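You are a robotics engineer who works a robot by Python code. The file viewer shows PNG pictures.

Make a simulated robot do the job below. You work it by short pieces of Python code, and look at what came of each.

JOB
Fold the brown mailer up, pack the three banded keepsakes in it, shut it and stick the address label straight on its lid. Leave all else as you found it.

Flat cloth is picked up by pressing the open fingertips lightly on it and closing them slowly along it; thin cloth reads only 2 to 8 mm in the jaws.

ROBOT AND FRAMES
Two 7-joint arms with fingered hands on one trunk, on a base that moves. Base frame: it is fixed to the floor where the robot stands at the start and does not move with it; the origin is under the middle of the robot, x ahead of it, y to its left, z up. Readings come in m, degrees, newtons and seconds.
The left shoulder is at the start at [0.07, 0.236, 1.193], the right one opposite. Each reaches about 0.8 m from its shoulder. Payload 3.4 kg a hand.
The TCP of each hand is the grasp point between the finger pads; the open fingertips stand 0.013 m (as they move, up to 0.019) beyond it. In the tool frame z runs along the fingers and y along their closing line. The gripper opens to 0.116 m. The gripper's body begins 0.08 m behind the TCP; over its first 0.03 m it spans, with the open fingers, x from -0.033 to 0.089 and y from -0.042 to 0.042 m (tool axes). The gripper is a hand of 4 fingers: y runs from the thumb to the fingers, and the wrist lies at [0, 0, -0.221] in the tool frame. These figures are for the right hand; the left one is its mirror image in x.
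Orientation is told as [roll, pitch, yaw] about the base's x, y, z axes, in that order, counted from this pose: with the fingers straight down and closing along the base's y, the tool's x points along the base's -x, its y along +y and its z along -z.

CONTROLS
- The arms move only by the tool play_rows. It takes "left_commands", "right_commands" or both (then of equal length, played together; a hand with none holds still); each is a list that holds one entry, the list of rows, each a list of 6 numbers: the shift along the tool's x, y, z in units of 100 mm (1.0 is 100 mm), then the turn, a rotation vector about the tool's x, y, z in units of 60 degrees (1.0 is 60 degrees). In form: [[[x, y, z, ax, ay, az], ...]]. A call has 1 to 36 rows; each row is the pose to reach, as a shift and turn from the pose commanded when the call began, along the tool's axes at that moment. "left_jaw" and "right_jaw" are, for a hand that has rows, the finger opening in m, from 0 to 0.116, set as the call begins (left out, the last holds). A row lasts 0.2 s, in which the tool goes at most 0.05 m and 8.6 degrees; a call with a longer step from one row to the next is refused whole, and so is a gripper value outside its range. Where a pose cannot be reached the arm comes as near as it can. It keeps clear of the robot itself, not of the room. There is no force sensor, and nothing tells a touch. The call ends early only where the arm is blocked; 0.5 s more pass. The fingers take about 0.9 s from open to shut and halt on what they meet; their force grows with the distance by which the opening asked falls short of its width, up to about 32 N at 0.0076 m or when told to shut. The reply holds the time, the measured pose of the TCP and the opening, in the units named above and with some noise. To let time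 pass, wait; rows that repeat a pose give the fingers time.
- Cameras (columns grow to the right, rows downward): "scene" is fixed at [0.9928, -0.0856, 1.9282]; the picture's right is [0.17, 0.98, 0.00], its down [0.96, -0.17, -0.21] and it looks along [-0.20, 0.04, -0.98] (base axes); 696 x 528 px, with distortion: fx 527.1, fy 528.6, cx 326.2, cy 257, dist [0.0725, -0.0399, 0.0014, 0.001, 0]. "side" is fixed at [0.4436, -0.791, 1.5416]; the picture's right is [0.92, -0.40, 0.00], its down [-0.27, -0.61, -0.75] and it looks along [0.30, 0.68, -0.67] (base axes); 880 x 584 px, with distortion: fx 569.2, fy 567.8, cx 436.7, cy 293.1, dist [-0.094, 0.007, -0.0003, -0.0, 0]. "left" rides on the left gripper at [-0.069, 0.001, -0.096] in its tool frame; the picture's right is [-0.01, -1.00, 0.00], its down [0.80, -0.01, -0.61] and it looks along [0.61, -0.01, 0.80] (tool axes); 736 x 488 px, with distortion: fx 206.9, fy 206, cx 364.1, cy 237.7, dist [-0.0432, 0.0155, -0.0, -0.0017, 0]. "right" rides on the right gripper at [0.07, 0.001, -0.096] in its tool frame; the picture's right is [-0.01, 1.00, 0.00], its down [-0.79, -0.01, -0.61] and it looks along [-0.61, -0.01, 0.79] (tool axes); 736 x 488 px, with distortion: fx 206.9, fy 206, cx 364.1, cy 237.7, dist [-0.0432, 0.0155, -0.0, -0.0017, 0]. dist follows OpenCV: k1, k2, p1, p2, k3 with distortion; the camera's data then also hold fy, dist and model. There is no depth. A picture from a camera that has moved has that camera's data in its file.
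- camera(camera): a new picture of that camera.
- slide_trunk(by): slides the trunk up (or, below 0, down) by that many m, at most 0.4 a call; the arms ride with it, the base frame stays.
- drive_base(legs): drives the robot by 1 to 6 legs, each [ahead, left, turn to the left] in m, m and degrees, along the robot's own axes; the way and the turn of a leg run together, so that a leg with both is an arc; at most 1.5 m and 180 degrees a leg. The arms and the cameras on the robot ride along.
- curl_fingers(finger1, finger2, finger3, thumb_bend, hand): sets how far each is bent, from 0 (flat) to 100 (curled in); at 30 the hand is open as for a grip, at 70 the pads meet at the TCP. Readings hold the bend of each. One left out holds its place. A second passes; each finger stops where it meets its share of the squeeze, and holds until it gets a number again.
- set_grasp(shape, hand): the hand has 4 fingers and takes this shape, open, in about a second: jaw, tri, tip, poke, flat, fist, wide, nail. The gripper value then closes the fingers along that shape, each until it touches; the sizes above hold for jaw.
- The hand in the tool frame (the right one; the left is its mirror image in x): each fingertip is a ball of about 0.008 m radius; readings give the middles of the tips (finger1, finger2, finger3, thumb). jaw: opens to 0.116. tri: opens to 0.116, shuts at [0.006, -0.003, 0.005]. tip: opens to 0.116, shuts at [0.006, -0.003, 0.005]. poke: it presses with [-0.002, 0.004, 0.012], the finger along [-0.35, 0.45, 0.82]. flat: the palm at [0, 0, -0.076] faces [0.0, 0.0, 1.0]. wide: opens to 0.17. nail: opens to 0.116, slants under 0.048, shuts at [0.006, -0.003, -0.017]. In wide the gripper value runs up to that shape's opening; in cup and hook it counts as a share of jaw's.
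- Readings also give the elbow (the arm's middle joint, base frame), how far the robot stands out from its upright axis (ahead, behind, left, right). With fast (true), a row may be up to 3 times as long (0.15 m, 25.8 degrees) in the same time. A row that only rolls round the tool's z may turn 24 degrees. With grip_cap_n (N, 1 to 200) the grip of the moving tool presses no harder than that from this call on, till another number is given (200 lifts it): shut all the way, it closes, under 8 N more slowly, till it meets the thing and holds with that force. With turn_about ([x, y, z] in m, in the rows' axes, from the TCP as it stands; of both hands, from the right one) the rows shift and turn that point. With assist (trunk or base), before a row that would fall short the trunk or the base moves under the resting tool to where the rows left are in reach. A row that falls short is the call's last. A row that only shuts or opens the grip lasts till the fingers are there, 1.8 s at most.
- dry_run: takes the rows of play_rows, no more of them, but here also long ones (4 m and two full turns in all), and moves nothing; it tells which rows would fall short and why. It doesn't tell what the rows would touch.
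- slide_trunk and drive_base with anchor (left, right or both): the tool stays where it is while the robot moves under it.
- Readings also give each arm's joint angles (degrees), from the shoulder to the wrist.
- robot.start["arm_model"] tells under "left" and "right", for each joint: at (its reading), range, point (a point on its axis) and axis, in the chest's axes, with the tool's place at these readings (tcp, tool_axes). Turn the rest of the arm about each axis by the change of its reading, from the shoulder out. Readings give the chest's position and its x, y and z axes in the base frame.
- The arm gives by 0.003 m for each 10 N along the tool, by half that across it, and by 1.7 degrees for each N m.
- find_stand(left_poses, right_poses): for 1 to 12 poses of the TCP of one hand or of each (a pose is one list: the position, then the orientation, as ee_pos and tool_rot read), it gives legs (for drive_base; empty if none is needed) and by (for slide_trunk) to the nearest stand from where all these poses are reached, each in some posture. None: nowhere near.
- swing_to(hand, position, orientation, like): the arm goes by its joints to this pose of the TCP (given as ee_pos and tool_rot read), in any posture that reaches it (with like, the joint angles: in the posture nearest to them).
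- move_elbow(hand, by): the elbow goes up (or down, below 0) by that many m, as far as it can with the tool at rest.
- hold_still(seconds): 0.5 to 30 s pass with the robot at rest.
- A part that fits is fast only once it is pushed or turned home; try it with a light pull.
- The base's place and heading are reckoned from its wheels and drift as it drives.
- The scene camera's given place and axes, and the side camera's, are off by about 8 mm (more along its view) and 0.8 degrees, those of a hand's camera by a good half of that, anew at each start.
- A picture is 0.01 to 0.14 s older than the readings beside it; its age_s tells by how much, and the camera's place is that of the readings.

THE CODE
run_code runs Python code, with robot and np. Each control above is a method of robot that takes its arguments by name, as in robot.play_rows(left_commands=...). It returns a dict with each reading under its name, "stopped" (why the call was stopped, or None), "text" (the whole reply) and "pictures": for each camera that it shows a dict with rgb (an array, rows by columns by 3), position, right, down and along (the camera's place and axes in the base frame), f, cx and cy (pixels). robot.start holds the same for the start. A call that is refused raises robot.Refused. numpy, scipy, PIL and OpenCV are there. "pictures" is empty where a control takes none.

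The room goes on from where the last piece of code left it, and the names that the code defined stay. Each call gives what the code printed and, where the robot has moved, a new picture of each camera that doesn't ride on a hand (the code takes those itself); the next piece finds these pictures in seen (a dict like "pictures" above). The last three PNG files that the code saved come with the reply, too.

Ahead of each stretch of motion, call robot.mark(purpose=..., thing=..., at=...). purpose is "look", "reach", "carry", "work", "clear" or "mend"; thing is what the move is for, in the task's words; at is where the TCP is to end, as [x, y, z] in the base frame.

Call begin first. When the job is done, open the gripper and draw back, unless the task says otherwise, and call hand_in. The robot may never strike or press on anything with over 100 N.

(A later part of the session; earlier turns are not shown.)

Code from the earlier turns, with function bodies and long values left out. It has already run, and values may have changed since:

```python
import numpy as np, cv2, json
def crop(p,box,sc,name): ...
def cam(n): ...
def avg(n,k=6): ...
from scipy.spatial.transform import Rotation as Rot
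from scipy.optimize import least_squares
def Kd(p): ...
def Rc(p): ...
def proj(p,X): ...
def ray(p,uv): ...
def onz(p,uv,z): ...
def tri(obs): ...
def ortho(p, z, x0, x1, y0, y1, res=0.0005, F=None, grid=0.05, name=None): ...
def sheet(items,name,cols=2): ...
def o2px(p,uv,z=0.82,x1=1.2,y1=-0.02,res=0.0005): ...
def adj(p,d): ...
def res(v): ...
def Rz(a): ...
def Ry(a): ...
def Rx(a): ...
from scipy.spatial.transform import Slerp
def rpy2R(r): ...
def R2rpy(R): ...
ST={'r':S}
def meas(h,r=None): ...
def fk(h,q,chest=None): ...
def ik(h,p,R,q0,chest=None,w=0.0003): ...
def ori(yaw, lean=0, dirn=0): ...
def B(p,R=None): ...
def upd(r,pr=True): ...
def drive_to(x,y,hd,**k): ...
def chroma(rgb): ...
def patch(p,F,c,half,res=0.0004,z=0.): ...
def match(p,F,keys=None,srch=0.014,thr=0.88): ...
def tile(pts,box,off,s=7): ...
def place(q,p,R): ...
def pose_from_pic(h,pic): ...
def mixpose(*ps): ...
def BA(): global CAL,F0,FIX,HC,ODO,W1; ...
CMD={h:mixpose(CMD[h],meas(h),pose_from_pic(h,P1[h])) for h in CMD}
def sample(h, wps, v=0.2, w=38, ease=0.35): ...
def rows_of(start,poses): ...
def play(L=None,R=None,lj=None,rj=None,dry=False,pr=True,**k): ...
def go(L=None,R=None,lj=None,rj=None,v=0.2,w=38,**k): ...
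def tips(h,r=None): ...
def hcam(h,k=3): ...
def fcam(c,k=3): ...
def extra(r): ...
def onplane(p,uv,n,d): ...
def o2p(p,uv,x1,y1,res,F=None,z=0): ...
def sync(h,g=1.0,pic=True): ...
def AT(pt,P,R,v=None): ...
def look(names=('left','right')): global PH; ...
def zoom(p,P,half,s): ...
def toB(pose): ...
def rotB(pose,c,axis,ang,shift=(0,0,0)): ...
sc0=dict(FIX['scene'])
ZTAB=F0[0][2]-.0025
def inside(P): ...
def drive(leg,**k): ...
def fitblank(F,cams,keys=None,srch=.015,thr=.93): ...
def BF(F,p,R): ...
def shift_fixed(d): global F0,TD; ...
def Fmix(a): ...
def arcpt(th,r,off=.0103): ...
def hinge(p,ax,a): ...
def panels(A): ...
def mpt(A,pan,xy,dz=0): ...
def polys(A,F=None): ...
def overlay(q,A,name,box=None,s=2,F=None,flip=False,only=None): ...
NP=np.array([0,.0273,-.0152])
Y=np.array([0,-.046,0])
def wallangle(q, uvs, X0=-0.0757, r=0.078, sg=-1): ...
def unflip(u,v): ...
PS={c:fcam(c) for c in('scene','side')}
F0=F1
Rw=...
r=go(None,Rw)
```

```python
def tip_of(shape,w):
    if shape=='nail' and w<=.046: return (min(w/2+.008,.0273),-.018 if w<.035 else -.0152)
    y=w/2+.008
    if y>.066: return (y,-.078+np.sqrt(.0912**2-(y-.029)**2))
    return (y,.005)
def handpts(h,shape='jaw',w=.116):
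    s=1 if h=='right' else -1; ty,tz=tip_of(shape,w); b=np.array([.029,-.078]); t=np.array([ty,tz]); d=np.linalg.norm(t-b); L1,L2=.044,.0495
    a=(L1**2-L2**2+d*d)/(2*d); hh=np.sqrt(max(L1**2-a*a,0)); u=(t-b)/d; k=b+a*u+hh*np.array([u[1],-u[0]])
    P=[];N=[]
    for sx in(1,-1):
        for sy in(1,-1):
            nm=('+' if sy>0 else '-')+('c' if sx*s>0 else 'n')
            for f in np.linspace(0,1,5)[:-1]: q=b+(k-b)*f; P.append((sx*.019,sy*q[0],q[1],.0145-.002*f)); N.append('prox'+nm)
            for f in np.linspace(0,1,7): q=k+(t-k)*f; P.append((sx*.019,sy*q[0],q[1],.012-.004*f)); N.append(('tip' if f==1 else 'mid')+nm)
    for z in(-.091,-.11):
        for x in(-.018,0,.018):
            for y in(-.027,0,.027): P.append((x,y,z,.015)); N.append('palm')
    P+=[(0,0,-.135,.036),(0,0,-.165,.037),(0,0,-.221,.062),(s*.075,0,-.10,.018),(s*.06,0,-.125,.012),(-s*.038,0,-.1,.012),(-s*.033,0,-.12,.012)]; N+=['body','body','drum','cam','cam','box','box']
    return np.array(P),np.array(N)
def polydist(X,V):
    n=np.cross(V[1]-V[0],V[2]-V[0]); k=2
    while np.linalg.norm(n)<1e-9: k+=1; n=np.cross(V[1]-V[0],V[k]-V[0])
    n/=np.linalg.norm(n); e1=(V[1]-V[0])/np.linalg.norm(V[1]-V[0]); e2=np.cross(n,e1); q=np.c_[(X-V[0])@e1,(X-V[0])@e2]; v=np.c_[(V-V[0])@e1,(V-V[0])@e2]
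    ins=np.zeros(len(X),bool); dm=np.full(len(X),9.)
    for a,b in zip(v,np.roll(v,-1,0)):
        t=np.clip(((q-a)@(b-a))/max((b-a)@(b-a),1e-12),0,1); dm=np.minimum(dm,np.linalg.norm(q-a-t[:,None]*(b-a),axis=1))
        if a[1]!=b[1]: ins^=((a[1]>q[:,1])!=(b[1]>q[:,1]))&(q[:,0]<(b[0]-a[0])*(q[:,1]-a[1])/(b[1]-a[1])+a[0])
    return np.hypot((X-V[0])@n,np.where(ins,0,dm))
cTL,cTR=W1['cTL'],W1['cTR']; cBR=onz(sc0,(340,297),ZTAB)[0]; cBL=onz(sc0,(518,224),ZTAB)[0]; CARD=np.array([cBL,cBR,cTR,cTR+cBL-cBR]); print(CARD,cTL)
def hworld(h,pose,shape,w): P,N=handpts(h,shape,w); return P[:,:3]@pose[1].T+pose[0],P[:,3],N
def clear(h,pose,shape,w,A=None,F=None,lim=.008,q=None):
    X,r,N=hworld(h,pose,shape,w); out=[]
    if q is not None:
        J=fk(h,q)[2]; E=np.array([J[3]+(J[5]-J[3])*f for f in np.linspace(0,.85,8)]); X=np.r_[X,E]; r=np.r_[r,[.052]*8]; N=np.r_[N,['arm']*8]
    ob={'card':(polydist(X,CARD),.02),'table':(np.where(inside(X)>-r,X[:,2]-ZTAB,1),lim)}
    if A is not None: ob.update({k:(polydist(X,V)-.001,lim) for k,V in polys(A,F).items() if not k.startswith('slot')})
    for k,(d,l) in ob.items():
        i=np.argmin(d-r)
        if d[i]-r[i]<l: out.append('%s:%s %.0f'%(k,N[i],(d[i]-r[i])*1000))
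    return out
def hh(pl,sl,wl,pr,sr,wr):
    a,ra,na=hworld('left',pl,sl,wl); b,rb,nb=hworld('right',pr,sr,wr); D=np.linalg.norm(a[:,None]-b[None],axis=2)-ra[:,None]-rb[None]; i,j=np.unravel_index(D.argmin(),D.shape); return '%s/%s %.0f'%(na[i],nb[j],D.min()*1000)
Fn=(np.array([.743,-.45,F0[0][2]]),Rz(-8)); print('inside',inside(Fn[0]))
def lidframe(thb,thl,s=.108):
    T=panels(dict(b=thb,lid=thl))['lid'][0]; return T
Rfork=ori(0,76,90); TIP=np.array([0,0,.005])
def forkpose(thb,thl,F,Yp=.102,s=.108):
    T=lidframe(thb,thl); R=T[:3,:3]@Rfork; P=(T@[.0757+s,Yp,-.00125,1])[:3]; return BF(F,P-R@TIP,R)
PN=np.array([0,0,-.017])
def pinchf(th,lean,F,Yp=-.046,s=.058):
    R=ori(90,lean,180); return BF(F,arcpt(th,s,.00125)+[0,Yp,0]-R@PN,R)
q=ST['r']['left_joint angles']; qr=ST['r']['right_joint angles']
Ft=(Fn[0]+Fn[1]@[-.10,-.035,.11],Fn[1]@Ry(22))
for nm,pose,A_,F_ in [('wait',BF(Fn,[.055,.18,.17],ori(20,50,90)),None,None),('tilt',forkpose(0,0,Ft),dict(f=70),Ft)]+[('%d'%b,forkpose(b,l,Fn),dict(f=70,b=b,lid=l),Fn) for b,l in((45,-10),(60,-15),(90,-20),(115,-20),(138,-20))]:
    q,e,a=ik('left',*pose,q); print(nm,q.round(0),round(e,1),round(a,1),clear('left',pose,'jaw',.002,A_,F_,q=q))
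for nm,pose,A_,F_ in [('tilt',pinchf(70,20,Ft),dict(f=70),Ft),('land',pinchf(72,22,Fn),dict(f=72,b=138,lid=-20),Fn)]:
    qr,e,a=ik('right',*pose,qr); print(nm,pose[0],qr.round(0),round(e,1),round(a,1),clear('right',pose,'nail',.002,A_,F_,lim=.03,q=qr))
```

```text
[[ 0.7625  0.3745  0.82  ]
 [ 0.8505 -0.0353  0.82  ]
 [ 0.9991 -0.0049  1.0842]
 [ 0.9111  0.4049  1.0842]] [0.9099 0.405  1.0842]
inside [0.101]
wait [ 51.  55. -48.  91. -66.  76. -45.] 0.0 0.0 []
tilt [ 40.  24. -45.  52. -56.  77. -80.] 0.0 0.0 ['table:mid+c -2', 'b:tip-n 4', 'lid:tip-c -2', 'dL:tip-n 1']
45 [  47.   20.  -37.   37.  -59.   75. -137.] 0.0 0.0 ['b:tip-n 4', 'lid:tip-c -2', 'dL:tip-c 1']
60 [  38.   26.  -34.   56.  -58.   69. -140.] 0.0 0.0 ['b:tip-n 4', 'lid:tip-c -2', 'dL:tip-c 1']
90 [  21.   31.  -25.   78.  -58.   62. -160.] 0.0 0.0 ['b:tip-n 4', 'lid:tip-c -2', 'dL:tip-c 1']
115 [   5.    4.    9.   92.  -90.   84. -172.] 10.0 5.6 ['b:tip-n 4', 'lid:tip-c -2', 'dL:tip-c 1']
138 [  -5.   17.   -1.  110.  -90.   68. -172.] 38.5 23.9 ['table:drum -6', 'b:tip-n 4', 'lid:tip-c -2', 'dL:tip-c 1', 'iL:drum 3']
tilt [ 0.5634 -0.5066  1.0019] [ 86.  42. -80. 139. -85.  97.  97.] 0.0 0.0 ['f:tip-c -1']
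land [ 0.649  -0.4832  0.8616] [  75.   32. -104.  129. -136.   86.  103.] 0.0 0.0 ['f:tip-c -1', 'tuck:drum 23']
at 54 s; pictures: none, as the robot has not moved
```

```python
def forkR(al,ga): return Rz(-ga)@ori(180,90-al,90)
def forkpose(thb,thl,F,al=14,ga=10,Yp=.102,s=.118):
    T=lidframe(thb,thl); R=T[:3,:3]@forkR(al,ga); P=(T@[.0757+s,Yp,-.00125,1])[:3]; return BF(F,P-R@TIP,R)
for ga,s in((10,.118),(5,.125),(0,.13)):
  print(ga,s); q=ST['r']['left_joint angles']
  Ft=(Fn[0]+Fn[1]@[-.10,-.035,.115],Fn[1]@Ry(20))
  for nm,pose,A_,F_ in [('wait',BF(Fn,[.055,.18,.17],ori(160,50,90)),None,None),('tilt',forkpose(0,0,Ft,14,ga,s=s),dict(f=70),Ft)]+[('%d'%b,forkpose(b,l,Fn,al,ga,s=s),dict(f=70,b=b,lid=l),Fn) for b,l,al in((45,-10,10),(60,-15,8),(90,-20,4),(115,-20,0),(138,-20,0))]:
    q,e,a=ik('left',*pose,q); print(' ',nm,q.round(0),round(e,1),round(a,1),clear('left',pose,'jaw',.002,A_,F_,q=q))
```

```text
10 0.118
  wait [ 66.  60. -69.  91. -56.  68.  90.] 0.0 0.0 []
  tilt [ 58.   9. -61.  12. -43.  95.  82.] 2.9 0.9 ['table:mid-n 3', 'lid:tip+n -2', 'dL:prox-n -3']
  45 [ 63.  12. -59.  11. -45.  86.  33.] 10.2 3.2 ['lid:tip+n -1', 'dL:tip+c -1']
  60 [ 59.  19. -57.  26. -44.  84.  28.] 0.0 0.0 ['lid:tip+c -1', 'dL:tip+c -1']
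  90 [ 43.  37. -50.  66. -44.  70.  15.] 0.0 0.0 ['lid:tip+c -1', 'dL:tip+c -1']
  115 [ 31.  44. -43.  82. -46.  64.  -8.] 0.0 0.0 ['lid:tip+c -1', 'dL:tip+c -1']
  138 [ 17.  47. -36.  93. -47.  58. -33.] 0.0 0.0 ['lid:tip+n -1', 'dL:tip+c -1']
5 0.125
  wait [ 66.  60. -69.  91. -56.  68.  90.] 0.0 0.0 []
  tilt [ 54.  17. -63.  27. -40.  86.  87.] 0.1 0.0 ['table:mid-n 2', 'lid:tip+n -2', 'dL:prox-n -1']
  45 [ 62.  13. -59.  11. -40.  84.  33.] 7.5 2.4 ['lid:tip+n -1', 'dL:tip+c 0']
  60 [ 56.  22. -57.  31. -39.  80.  29.] 0.0 0.0 ['lid:tip+n -1', 'dL:tip+c -0']
  90 [ 42.  37. -49.  65. -39.  69.  12.] 0.0 0.0 ['lid:tip+n -1', 'dL:tip+c -0']
  115 [ 30.  42. -43.  79. -41.  67. -12.] 0.0 0.0 ['lid:tip+c -1', 'dL:tip+c -1']
  138 [ 17.  45. -36.  89. -43.  62. -37.] 0.0 0.0 ['lid:tip+c -1', 'dL:tip+c -1']
0 0.13
  wait [ 66.  60. -69.  91. -56.  68.  90.] 0.0 0.0 []
  tilt [ 51.  24. -64.  41. -38.  76.  92.] 0.0 0.0 ['table:mid-n 2', 'lid:tip+n -2', 'dL:prox-n -1']
  45 [ 61.  13. -58.  12. -36.  82.  32.] 4.4 1.4 ['lid:tip+n -1', 'dL:tip+n 1']
  60 [ 53.  24. -55.  36. -35.  76.  29.] 0.0 0.0 ['lid:tip+c -1', 'dL:tip+n 1']
  90 [ 40.  36. -48.  64. -35.  69.   9.] 0.0 0.0 ['lid:tip+n -1', 'bL:cam 5', 'dL:tip+n 1']
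  115 [ 30.  40. -42.  76. -37.  69. -15.] 0.0 0.0 ['lid:tip+c -1', 'bL:cam 3', 'dL:tip+n 0']
  138 [ 18.  43. -36.  85. -40.  68. -40.] 0.0 0.0 ['lid:tip+c -1', 'bL:cam 3', 'dL:tip+n 0']
at 54 s; pictures: none, as the robot has not moved
```

```python
def track(h,poses,shape,w,A=None,F=None,every=2,lim=.008):
    q=ST['r'][h+'_joint angles']
    for i in sorted(set(list(range(0,len(poses),every))+[len(poses)-1])):
        q,e,a=ik(h,*poses[i],q); print(' ',h[0],i,q.round(0),round(e,1),round(a,1),clear(h,poses[i],shape,w,A[i] if isinstance(A,list) else A,F[i] if isinstance(F,list) else F,lim=lim,q=q))
sync('right',.6)
Rw=[pinchf(71,19,F0)+(.05,)]
robot.mark(purpose='reach',thing='front wall of the brown mailer',at=Rw[-1][0].tolist())
r=go(None,Rw,rj=0.,grip_cap_n=30); print(tips('right'),r['right_fingertips'],sep='\n')
pl=toB(CMD['left'])[0]
La=sample('left',[B(pl+[0,.003,.04],ori(92,3,90))+(.1,),B([.06,.14,.13],ori(120,22,90)),BF(Fn,[.06,.175,.17],ori(165,55,90))])
Ft=(Fn[0]+Fn[1]@[-.10,-.035,.125],Fn[1]@Ry(24))
up=pinchf(71,22,Ft); p0,R0_=CMD['right']
Ra=[CMD['right']]*4+sample('right',[(p0*.75+up[0]*.25+[0,0,.005],Slerp([0,1],Rot.from_matrix([R0_,up[1]]))(.25).as_matrix(),.1),up+(.12,)])
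print(len(La),len(Ra),up[0]); track('left',La,'jaw',.04,dict(f=71),every=3); track('right',Ra,'nail',0,every=4)
play(La,Ra,dry=True)
look()
```

```text
left B [0.0904 0.0765 0.0108] err mm [ 1.1 -1.   4.3] rot [0.1 0.  0.2] open 0.1157 q [  73.   18.  -88.   62. -103.   80.   54.]
right B [-0.0902 -0.046   0.0392] err mm [ 0.1 -0.   0.8] rot [-0.1 -0.1  0.1] open 0.0 q [  73.   34.  -98.  121. -131.   80.   82.]
t 55.9 stopped None
[[-0.104  -0.0647  0.0522]
 [-0.1028 -0.0279  0.052 ]
 [-0.0873 -0.0269  0.0576]
 [-0.0878 -0.0654  0.0586]]
[[0.0187, 0.0088, -0.0168], [-0.0181, 0.0077, -0.0163], [-0.0191, -0.0088, -0.0165], [0.0194, -0.0086, -0.0176]]
15 15 [ 0.5674 -0.5071  1.0192]
  l 0 [  73.   18.  -87.   61. -103.   80.   54.] 0.0 0.0 ['table:tip-c 1', 'base:tip+c -2', 'b:tip-c -2']
  l 3 [ 75.  27. -82.  73. -98.  82.  63.] 0.0 0.0 []
  l 6 [ 73.  47. -74.  92. -89.  78.  80.] 0.0 0.0 []
  l 9 [ 69.  53. -68.  91. -74.  75.  86.] 0.0 0.0 []
  l 12 [ 63.  57. -64.  89. -59.  71.  91.] 0.0 0.0 []
  l 14 [ 60.  58. -63.  89. -54.  69.  92.] 0.0 0.0 []
  r 0 [  73.   34.  -97.  120. -130.   79.   81.] 0.0 0.0 []
  r 4 [  73.   34.  -97.  121. -129.   80.   81.] 0.0 0.0 []
  r 8 [  78.   37.  -89.  130. -112.   90.   86.] 0.0 0.0 []
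  r 12 [ 84.  40. -79. 136. -89.  98.  94.] 0.0 0.0 []
  r 14 [ 85.  41. -76. 137. -82. 100.  96.] 0.0 0.0 []
15 rows: every row is in reach
left fingertips at the last pose, as now bent (base frame): [[0.788, -0.317, 1.038], [0.823, -0.328, 1.045], [0.867, -0.26, 0.941], [0.831, -0.25, 0.933]]
right fingertips at the last pose, as now bent (base frame): [[0.556, -0.524, 1.037], [0.562, -0.486, 1.037], [0.579, -0.489, 1.036], [0.572, -0.526, 1.036]]
at 56 s; pictures: scene, side, a.png, b.png
```

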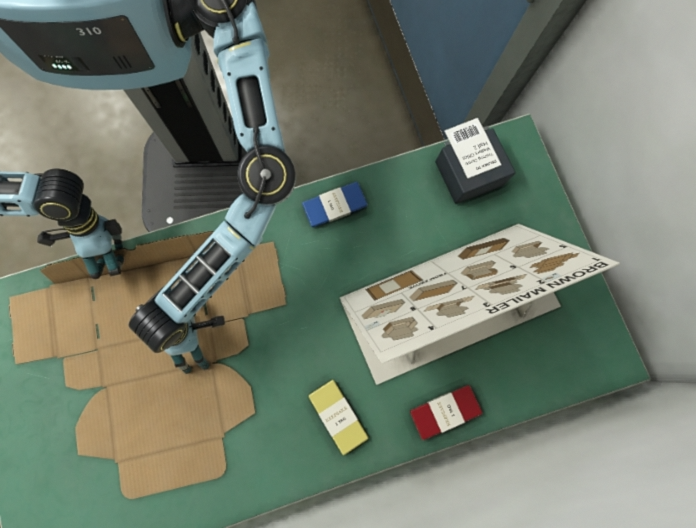

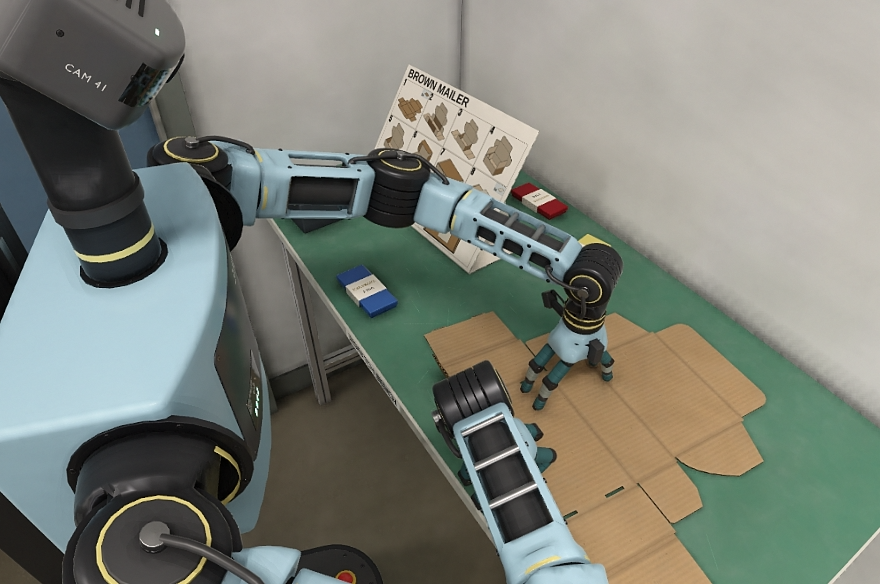

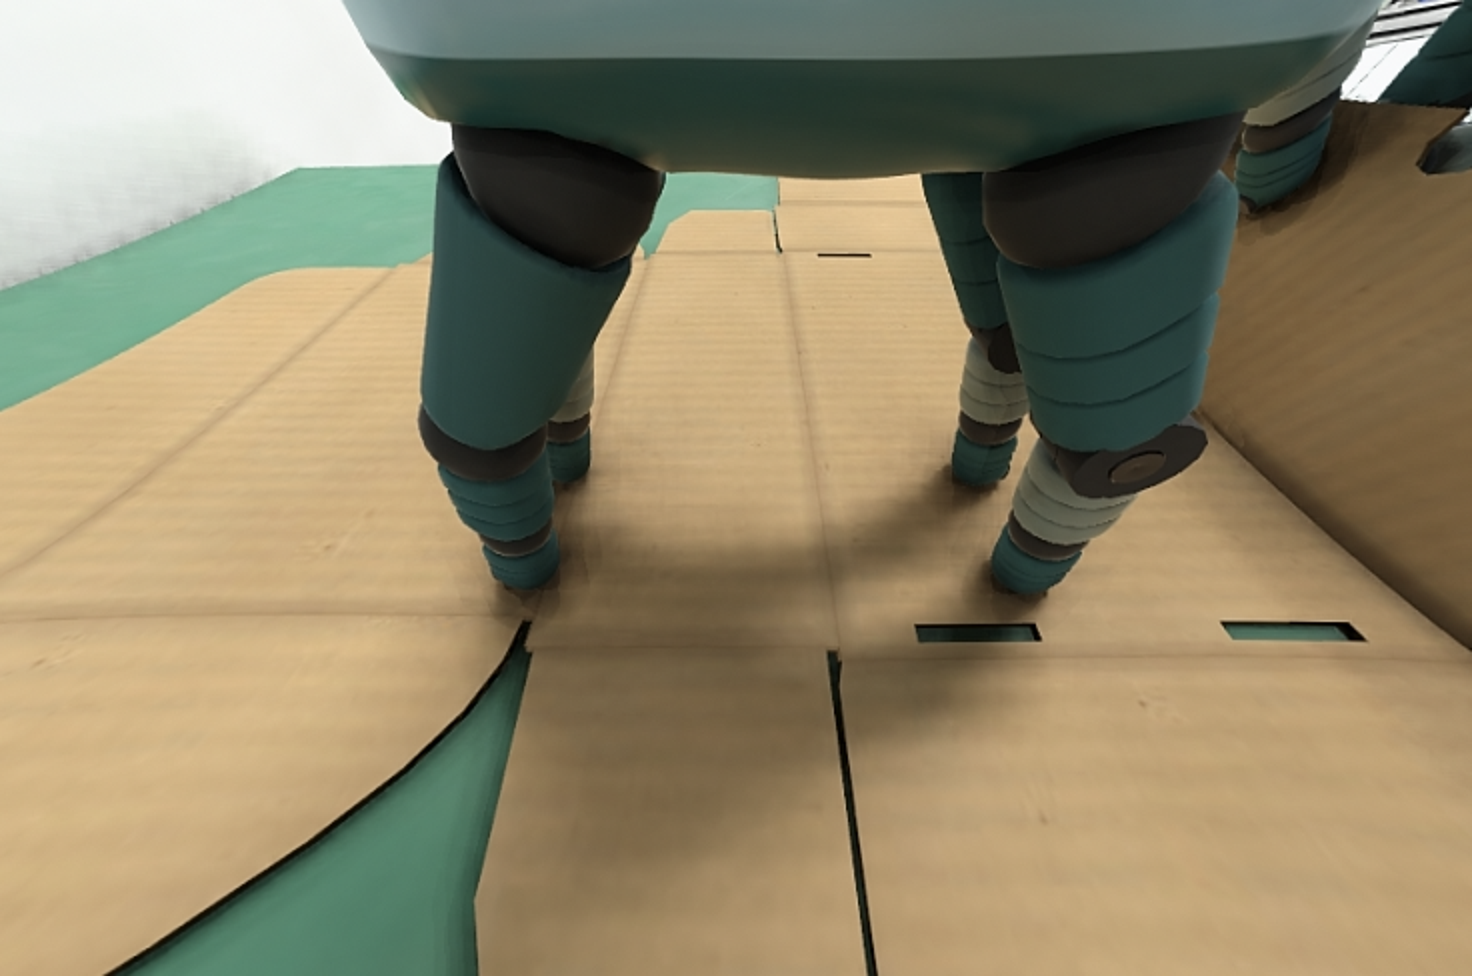

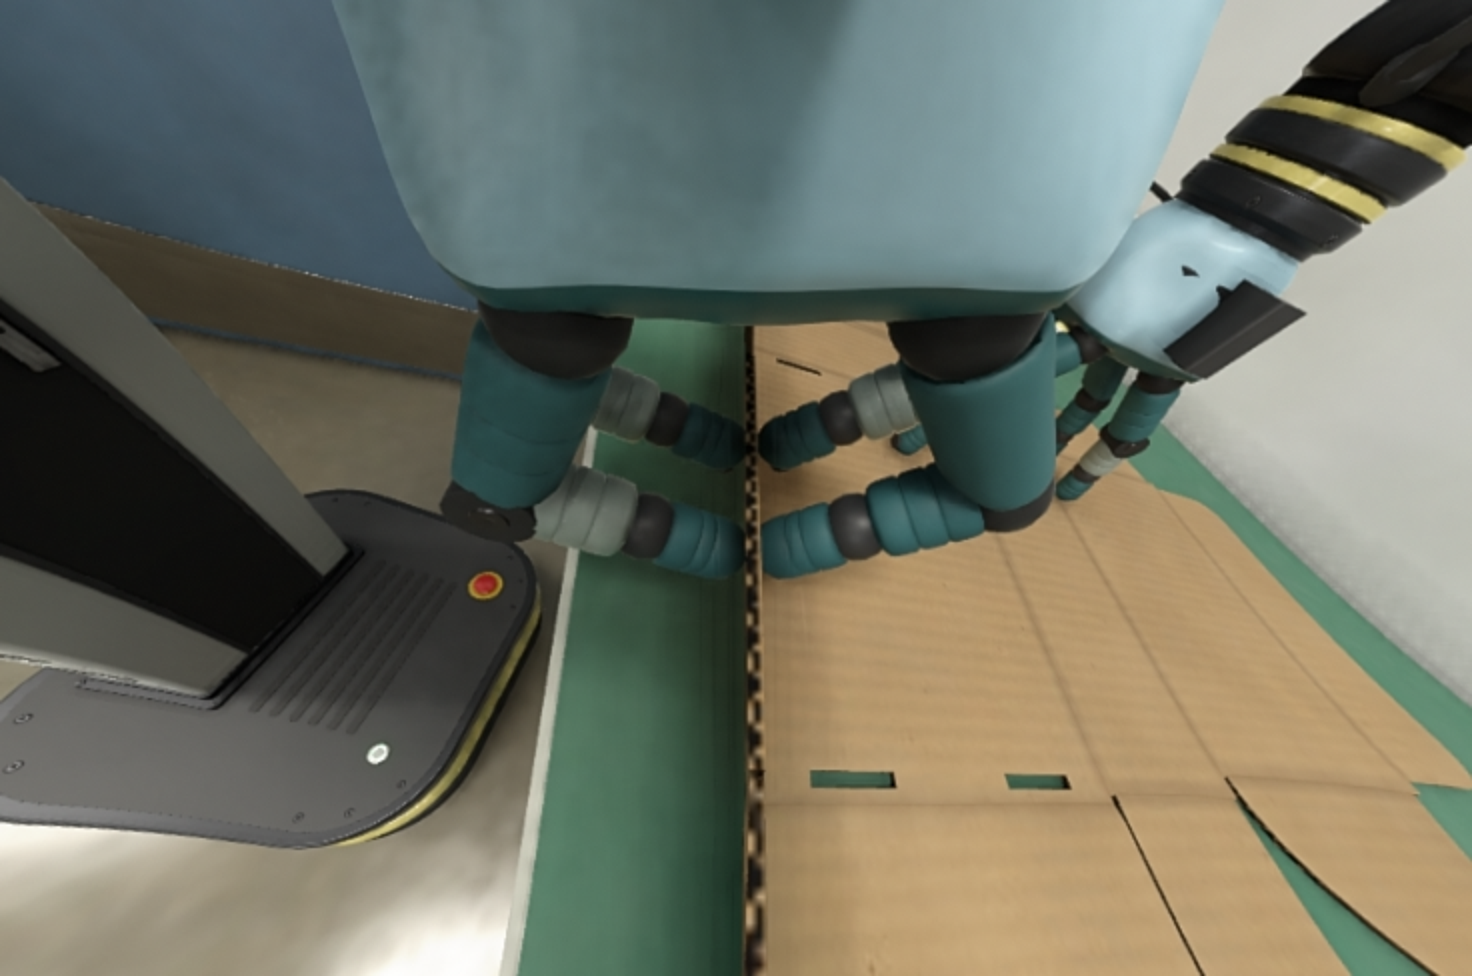

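```python
robot.mark(purpose='carry',thing='brown mailer',at=Ra[-1][0].tolist())
r=play(La,Ra,lj=.036)
PS={c:fcam(c) for c in('scene','side')}
look()
overlay(PS['side'],dict(f=71),'c.png',box=(330,230,830,584),s=3,F=Ft)
```

```text
left B [0.047  0.1481 0.1699] err mm [ 0.8  0.3 -0.1] rot [0.2 0.1 0.4] open 0.036 q [ 59.  59. -61.  90. -55.  68.  93.]
right B [-0.2194 -0.0639  0.1975] err mm [1.1 1.5 0.8] rot [-0.  -0.2  0.1] open 0.0 q [ 85.  40. -75. 138. -82. 101.  97.]
t 60.4 stopped None
at 60 s; pictures: scene, side, a.png, b.png, c.png
```

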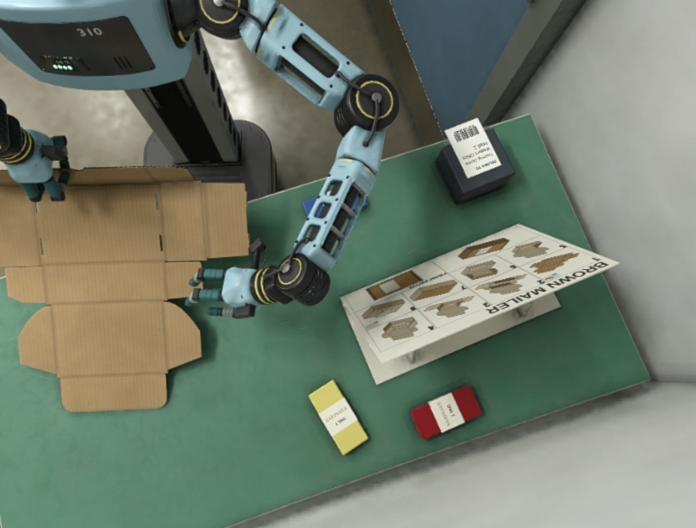

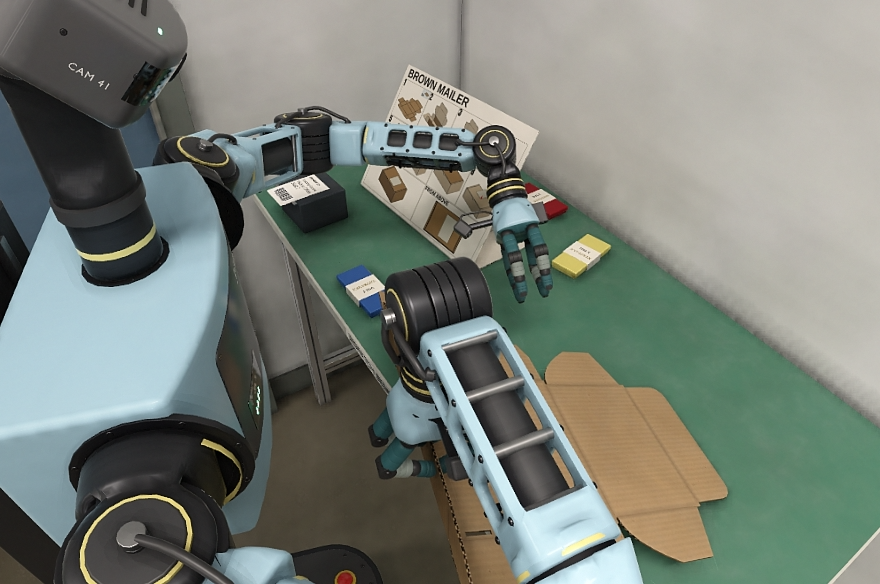

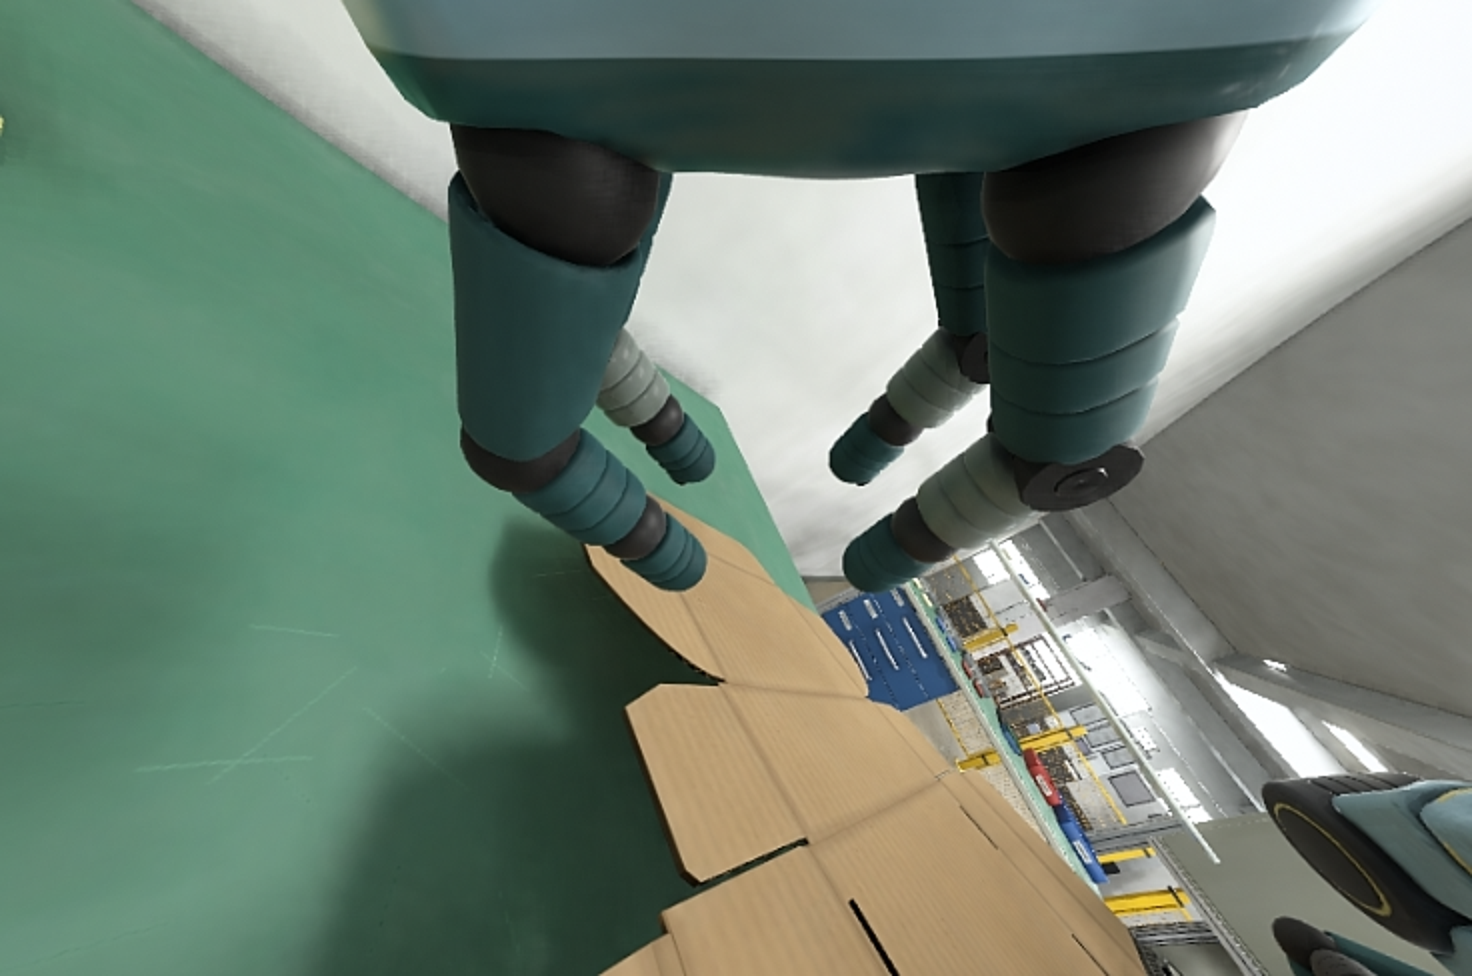

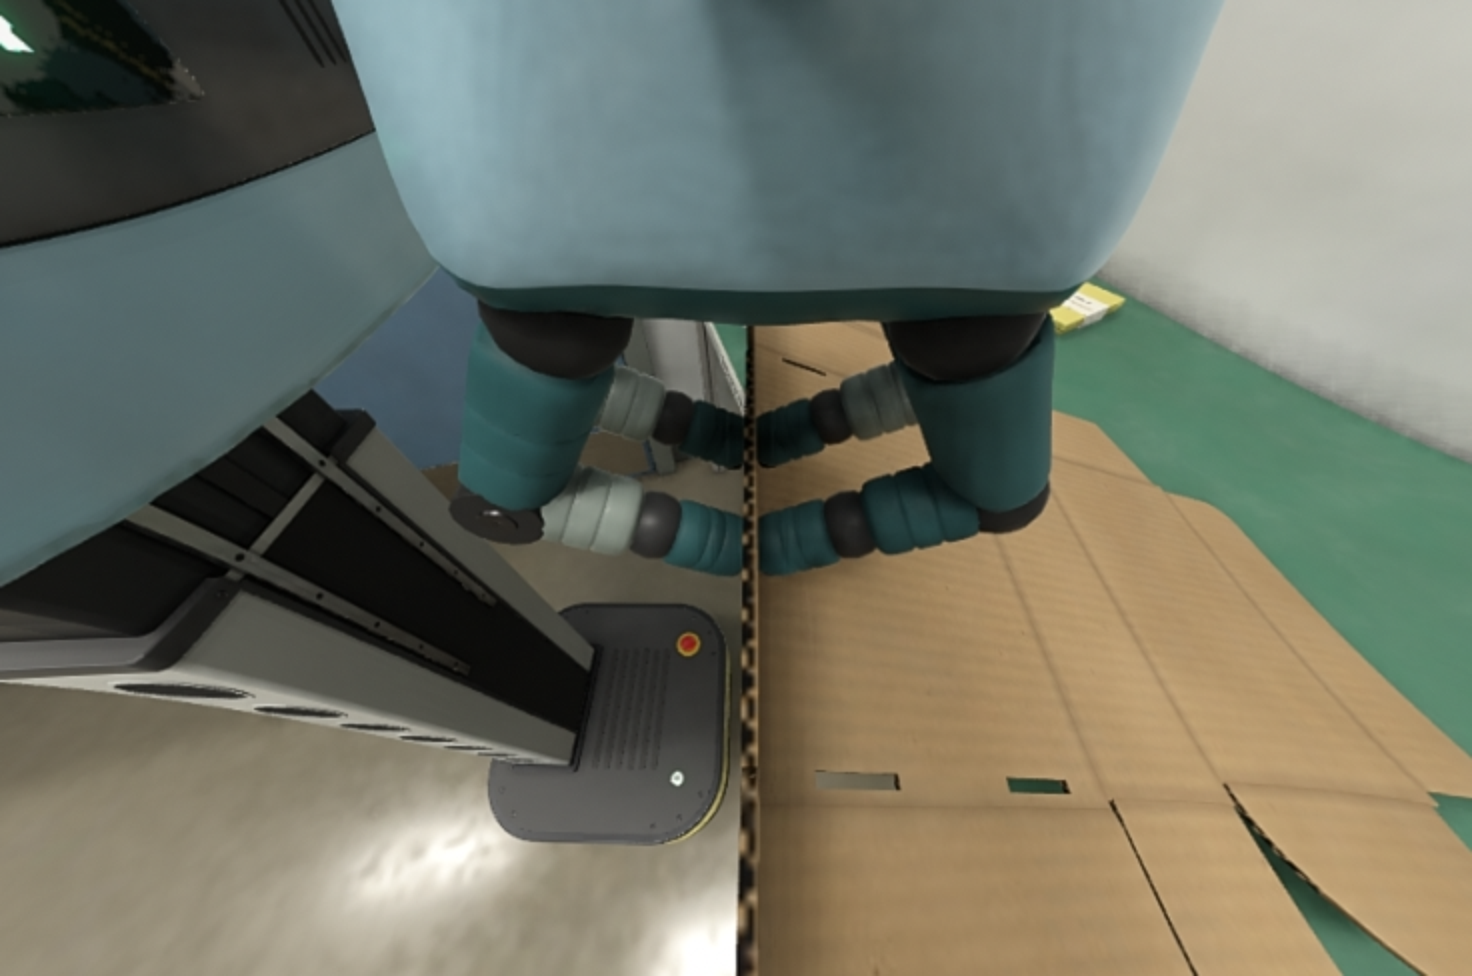

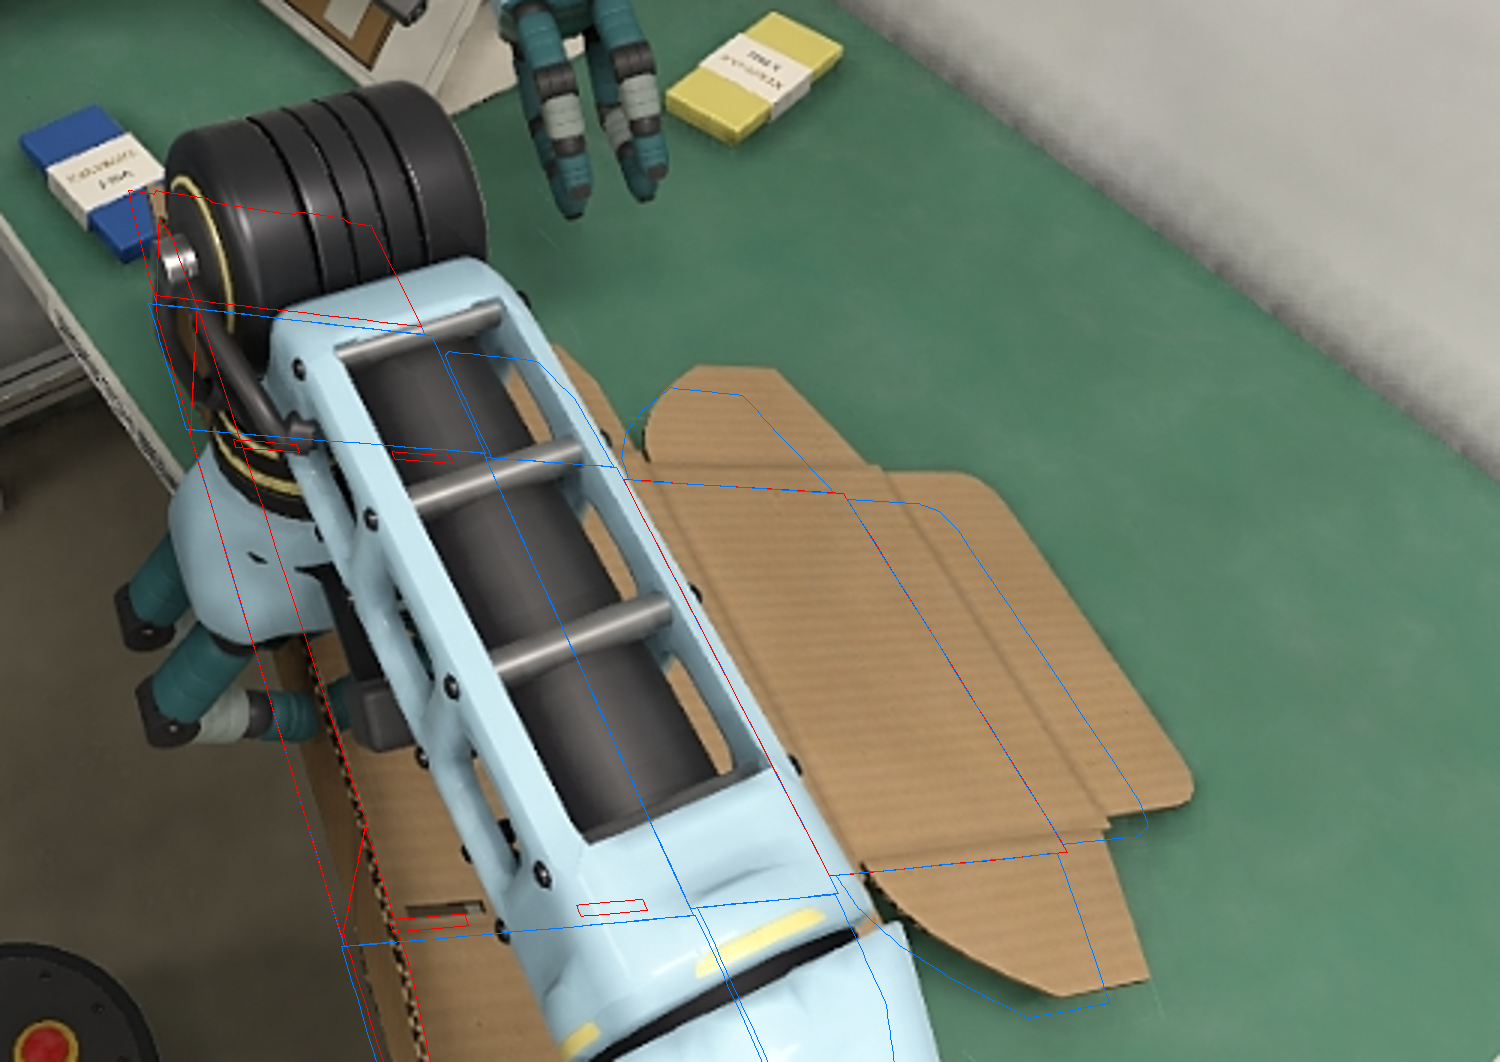

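```python
def zp(uv,box,s): return (box[0]+(uv[0]+.5)/s-.5,box[1]+(uv[1]+.5)/s-.5)
def fitm(picks,A,F,free,dof='xyzrpw',pr=True,prior=None):
    ix=['xyzrpw'.index(c) for c in dof]
    def un(v):
        d=np.zeros(6); d[ix]=v[:len(ix)]
        return (F[0]+F[1]@d[:3]*.001,F[1]@Rot.from_rotvec(np.radians(d[3:])).as_matrix()),{**A,**dict(zip(free,v[len(ix):]))}
    def f(v):
        G,Aa=un(v); Pn=panels(Aa); r=[]
        for k in picks:
            q,uv,pan,xy=k[:4]; dz=k[4] if len(k)>4 else 0
            if np.ndim(xy)==2:
                X=np.array([G[1]@(Pn[pan][0]@[*a,dz,1])[:3]+G[0] for a in xy]); n=np.cross(X[0]-q['position'],X[1]-q['position']); r+=[ray(q,uv)[0]@n/np.linalg.norm(n)*q['f'],0]
            else: r+=list(proj(q,G[1]@(Pn[pan][0]@[*xy,dz,1])[:3]+G[0])[0]-uv)
        return np.r_[r,[(Aa[k]-A.get(k,0))*(prior or .01) for k in free]]
    o=least_squares(f,np.r_[np.zeros(len(ix)),[A.get(k,0) for k in free]],loss='soft_l1'); G,Aa=un(o.x)
    if pr: print('pose',G[0],Rot.from_matrix(G[1]).as_euler('xyz',degrees=True).round(2),{k:round(float(Aa[k]),1) for k in free},'res',np.hypot(o.fun[:2*len(picks):2],o.fun[1:2*len(picks):2]).round(1))
    return G,Aa
bx=(330,230); sd,sc,lc,rc=PS['side'],PS['scene'],PH['left'],PH['right']
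pk=[(sd,zp(u,bx,3),p,xy) for u,p,xy in[((776,369),'dL',(.271,.1765)),((697,365),'dL',(.22,.1765)),((878,465),'lid',(.302,.107)),((1110,828),'lid',(.302,-.107)),((1149,979),'dR',(.271,-.1765)),((1060,996),'dR',(.22,-.1765)),((446,909),'base',(-.04,-.112))]]
pk+=[(lc,unflip(*u),p,xy) for u,p,xy in[((626,708),'bL',(.137,.1865)),((690,876),'bL',(.083,.1865)),((806,843),'base',(.0757,.115)),((724,683),'lid',(.1535,.107)),((662,912),'oL',(.077,.197))]]
pk+=[(rc,unflip(*u),p,xy) for u,p,xy in[((857,780),'base',(-.04,-.112)),((1037,785),'base',(.04,-.112)),((1110,802),'base',(.0757,-.116)),((1436,805),'lid',(.302,-.107)),((1227,785),'lid',(.1535,-.107))]]
pk+=[(sc,u,p,xy) for u,p,xy in[((201,357),'dL',(.271,.1765)),((21,364),'dR',(.271,-.1765)),((161,241),'base',(.04,.112)),((158,201),'base',(-.04,.112)),((44,247),'base',(.04,-.112))]]
Ft,At=fitm(pk,dict(f=71),Ft,['b','lid','oL'])
overlay(sd,At,'c.png',box=(330,230,830,584),s=3,F=Ft); overlay(lc,At,'a.png',F=Ft,flip=True); overlay(sc,At,'b.png',(0,150,320,430),4,F=Ft)
g=forkpose(At['b'],At['lid'],Ft,14,5,s=.125); print(g[0]-[0,0,ZTAB],clear('left',g,'jaw',.036,At,Ft,lim=.02))
print('pinch in blank',Ft[1].T@(meas('right')[0]+meas('right')[1]@PN-Ft[0]))
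```

```text
pose [ 0.6451 -0.4708  0.9519] [-0.75 22.48 -8.76] {'b': 2.9, 'lid': -0.3, 'oL': -0.4} res [1.7 1.  0.9 1.  1.  1.7 1.7 1.8 4.2 3.1 3.6 0.2 1.  0.8 1.4 1.2 2.6 1.2 2.1 0.9 0.9 3.1]
[ 0.8467 -0.3937  0.0592] ['table:mid-n 3', 'lid:tip+n 15', 'bL:cam 15', 'dL:prox-n -1']
pinch in blank [-0.0971 -0.0467  0.0513]
at 60 s; pictures: c.png, a.png, b.png
```

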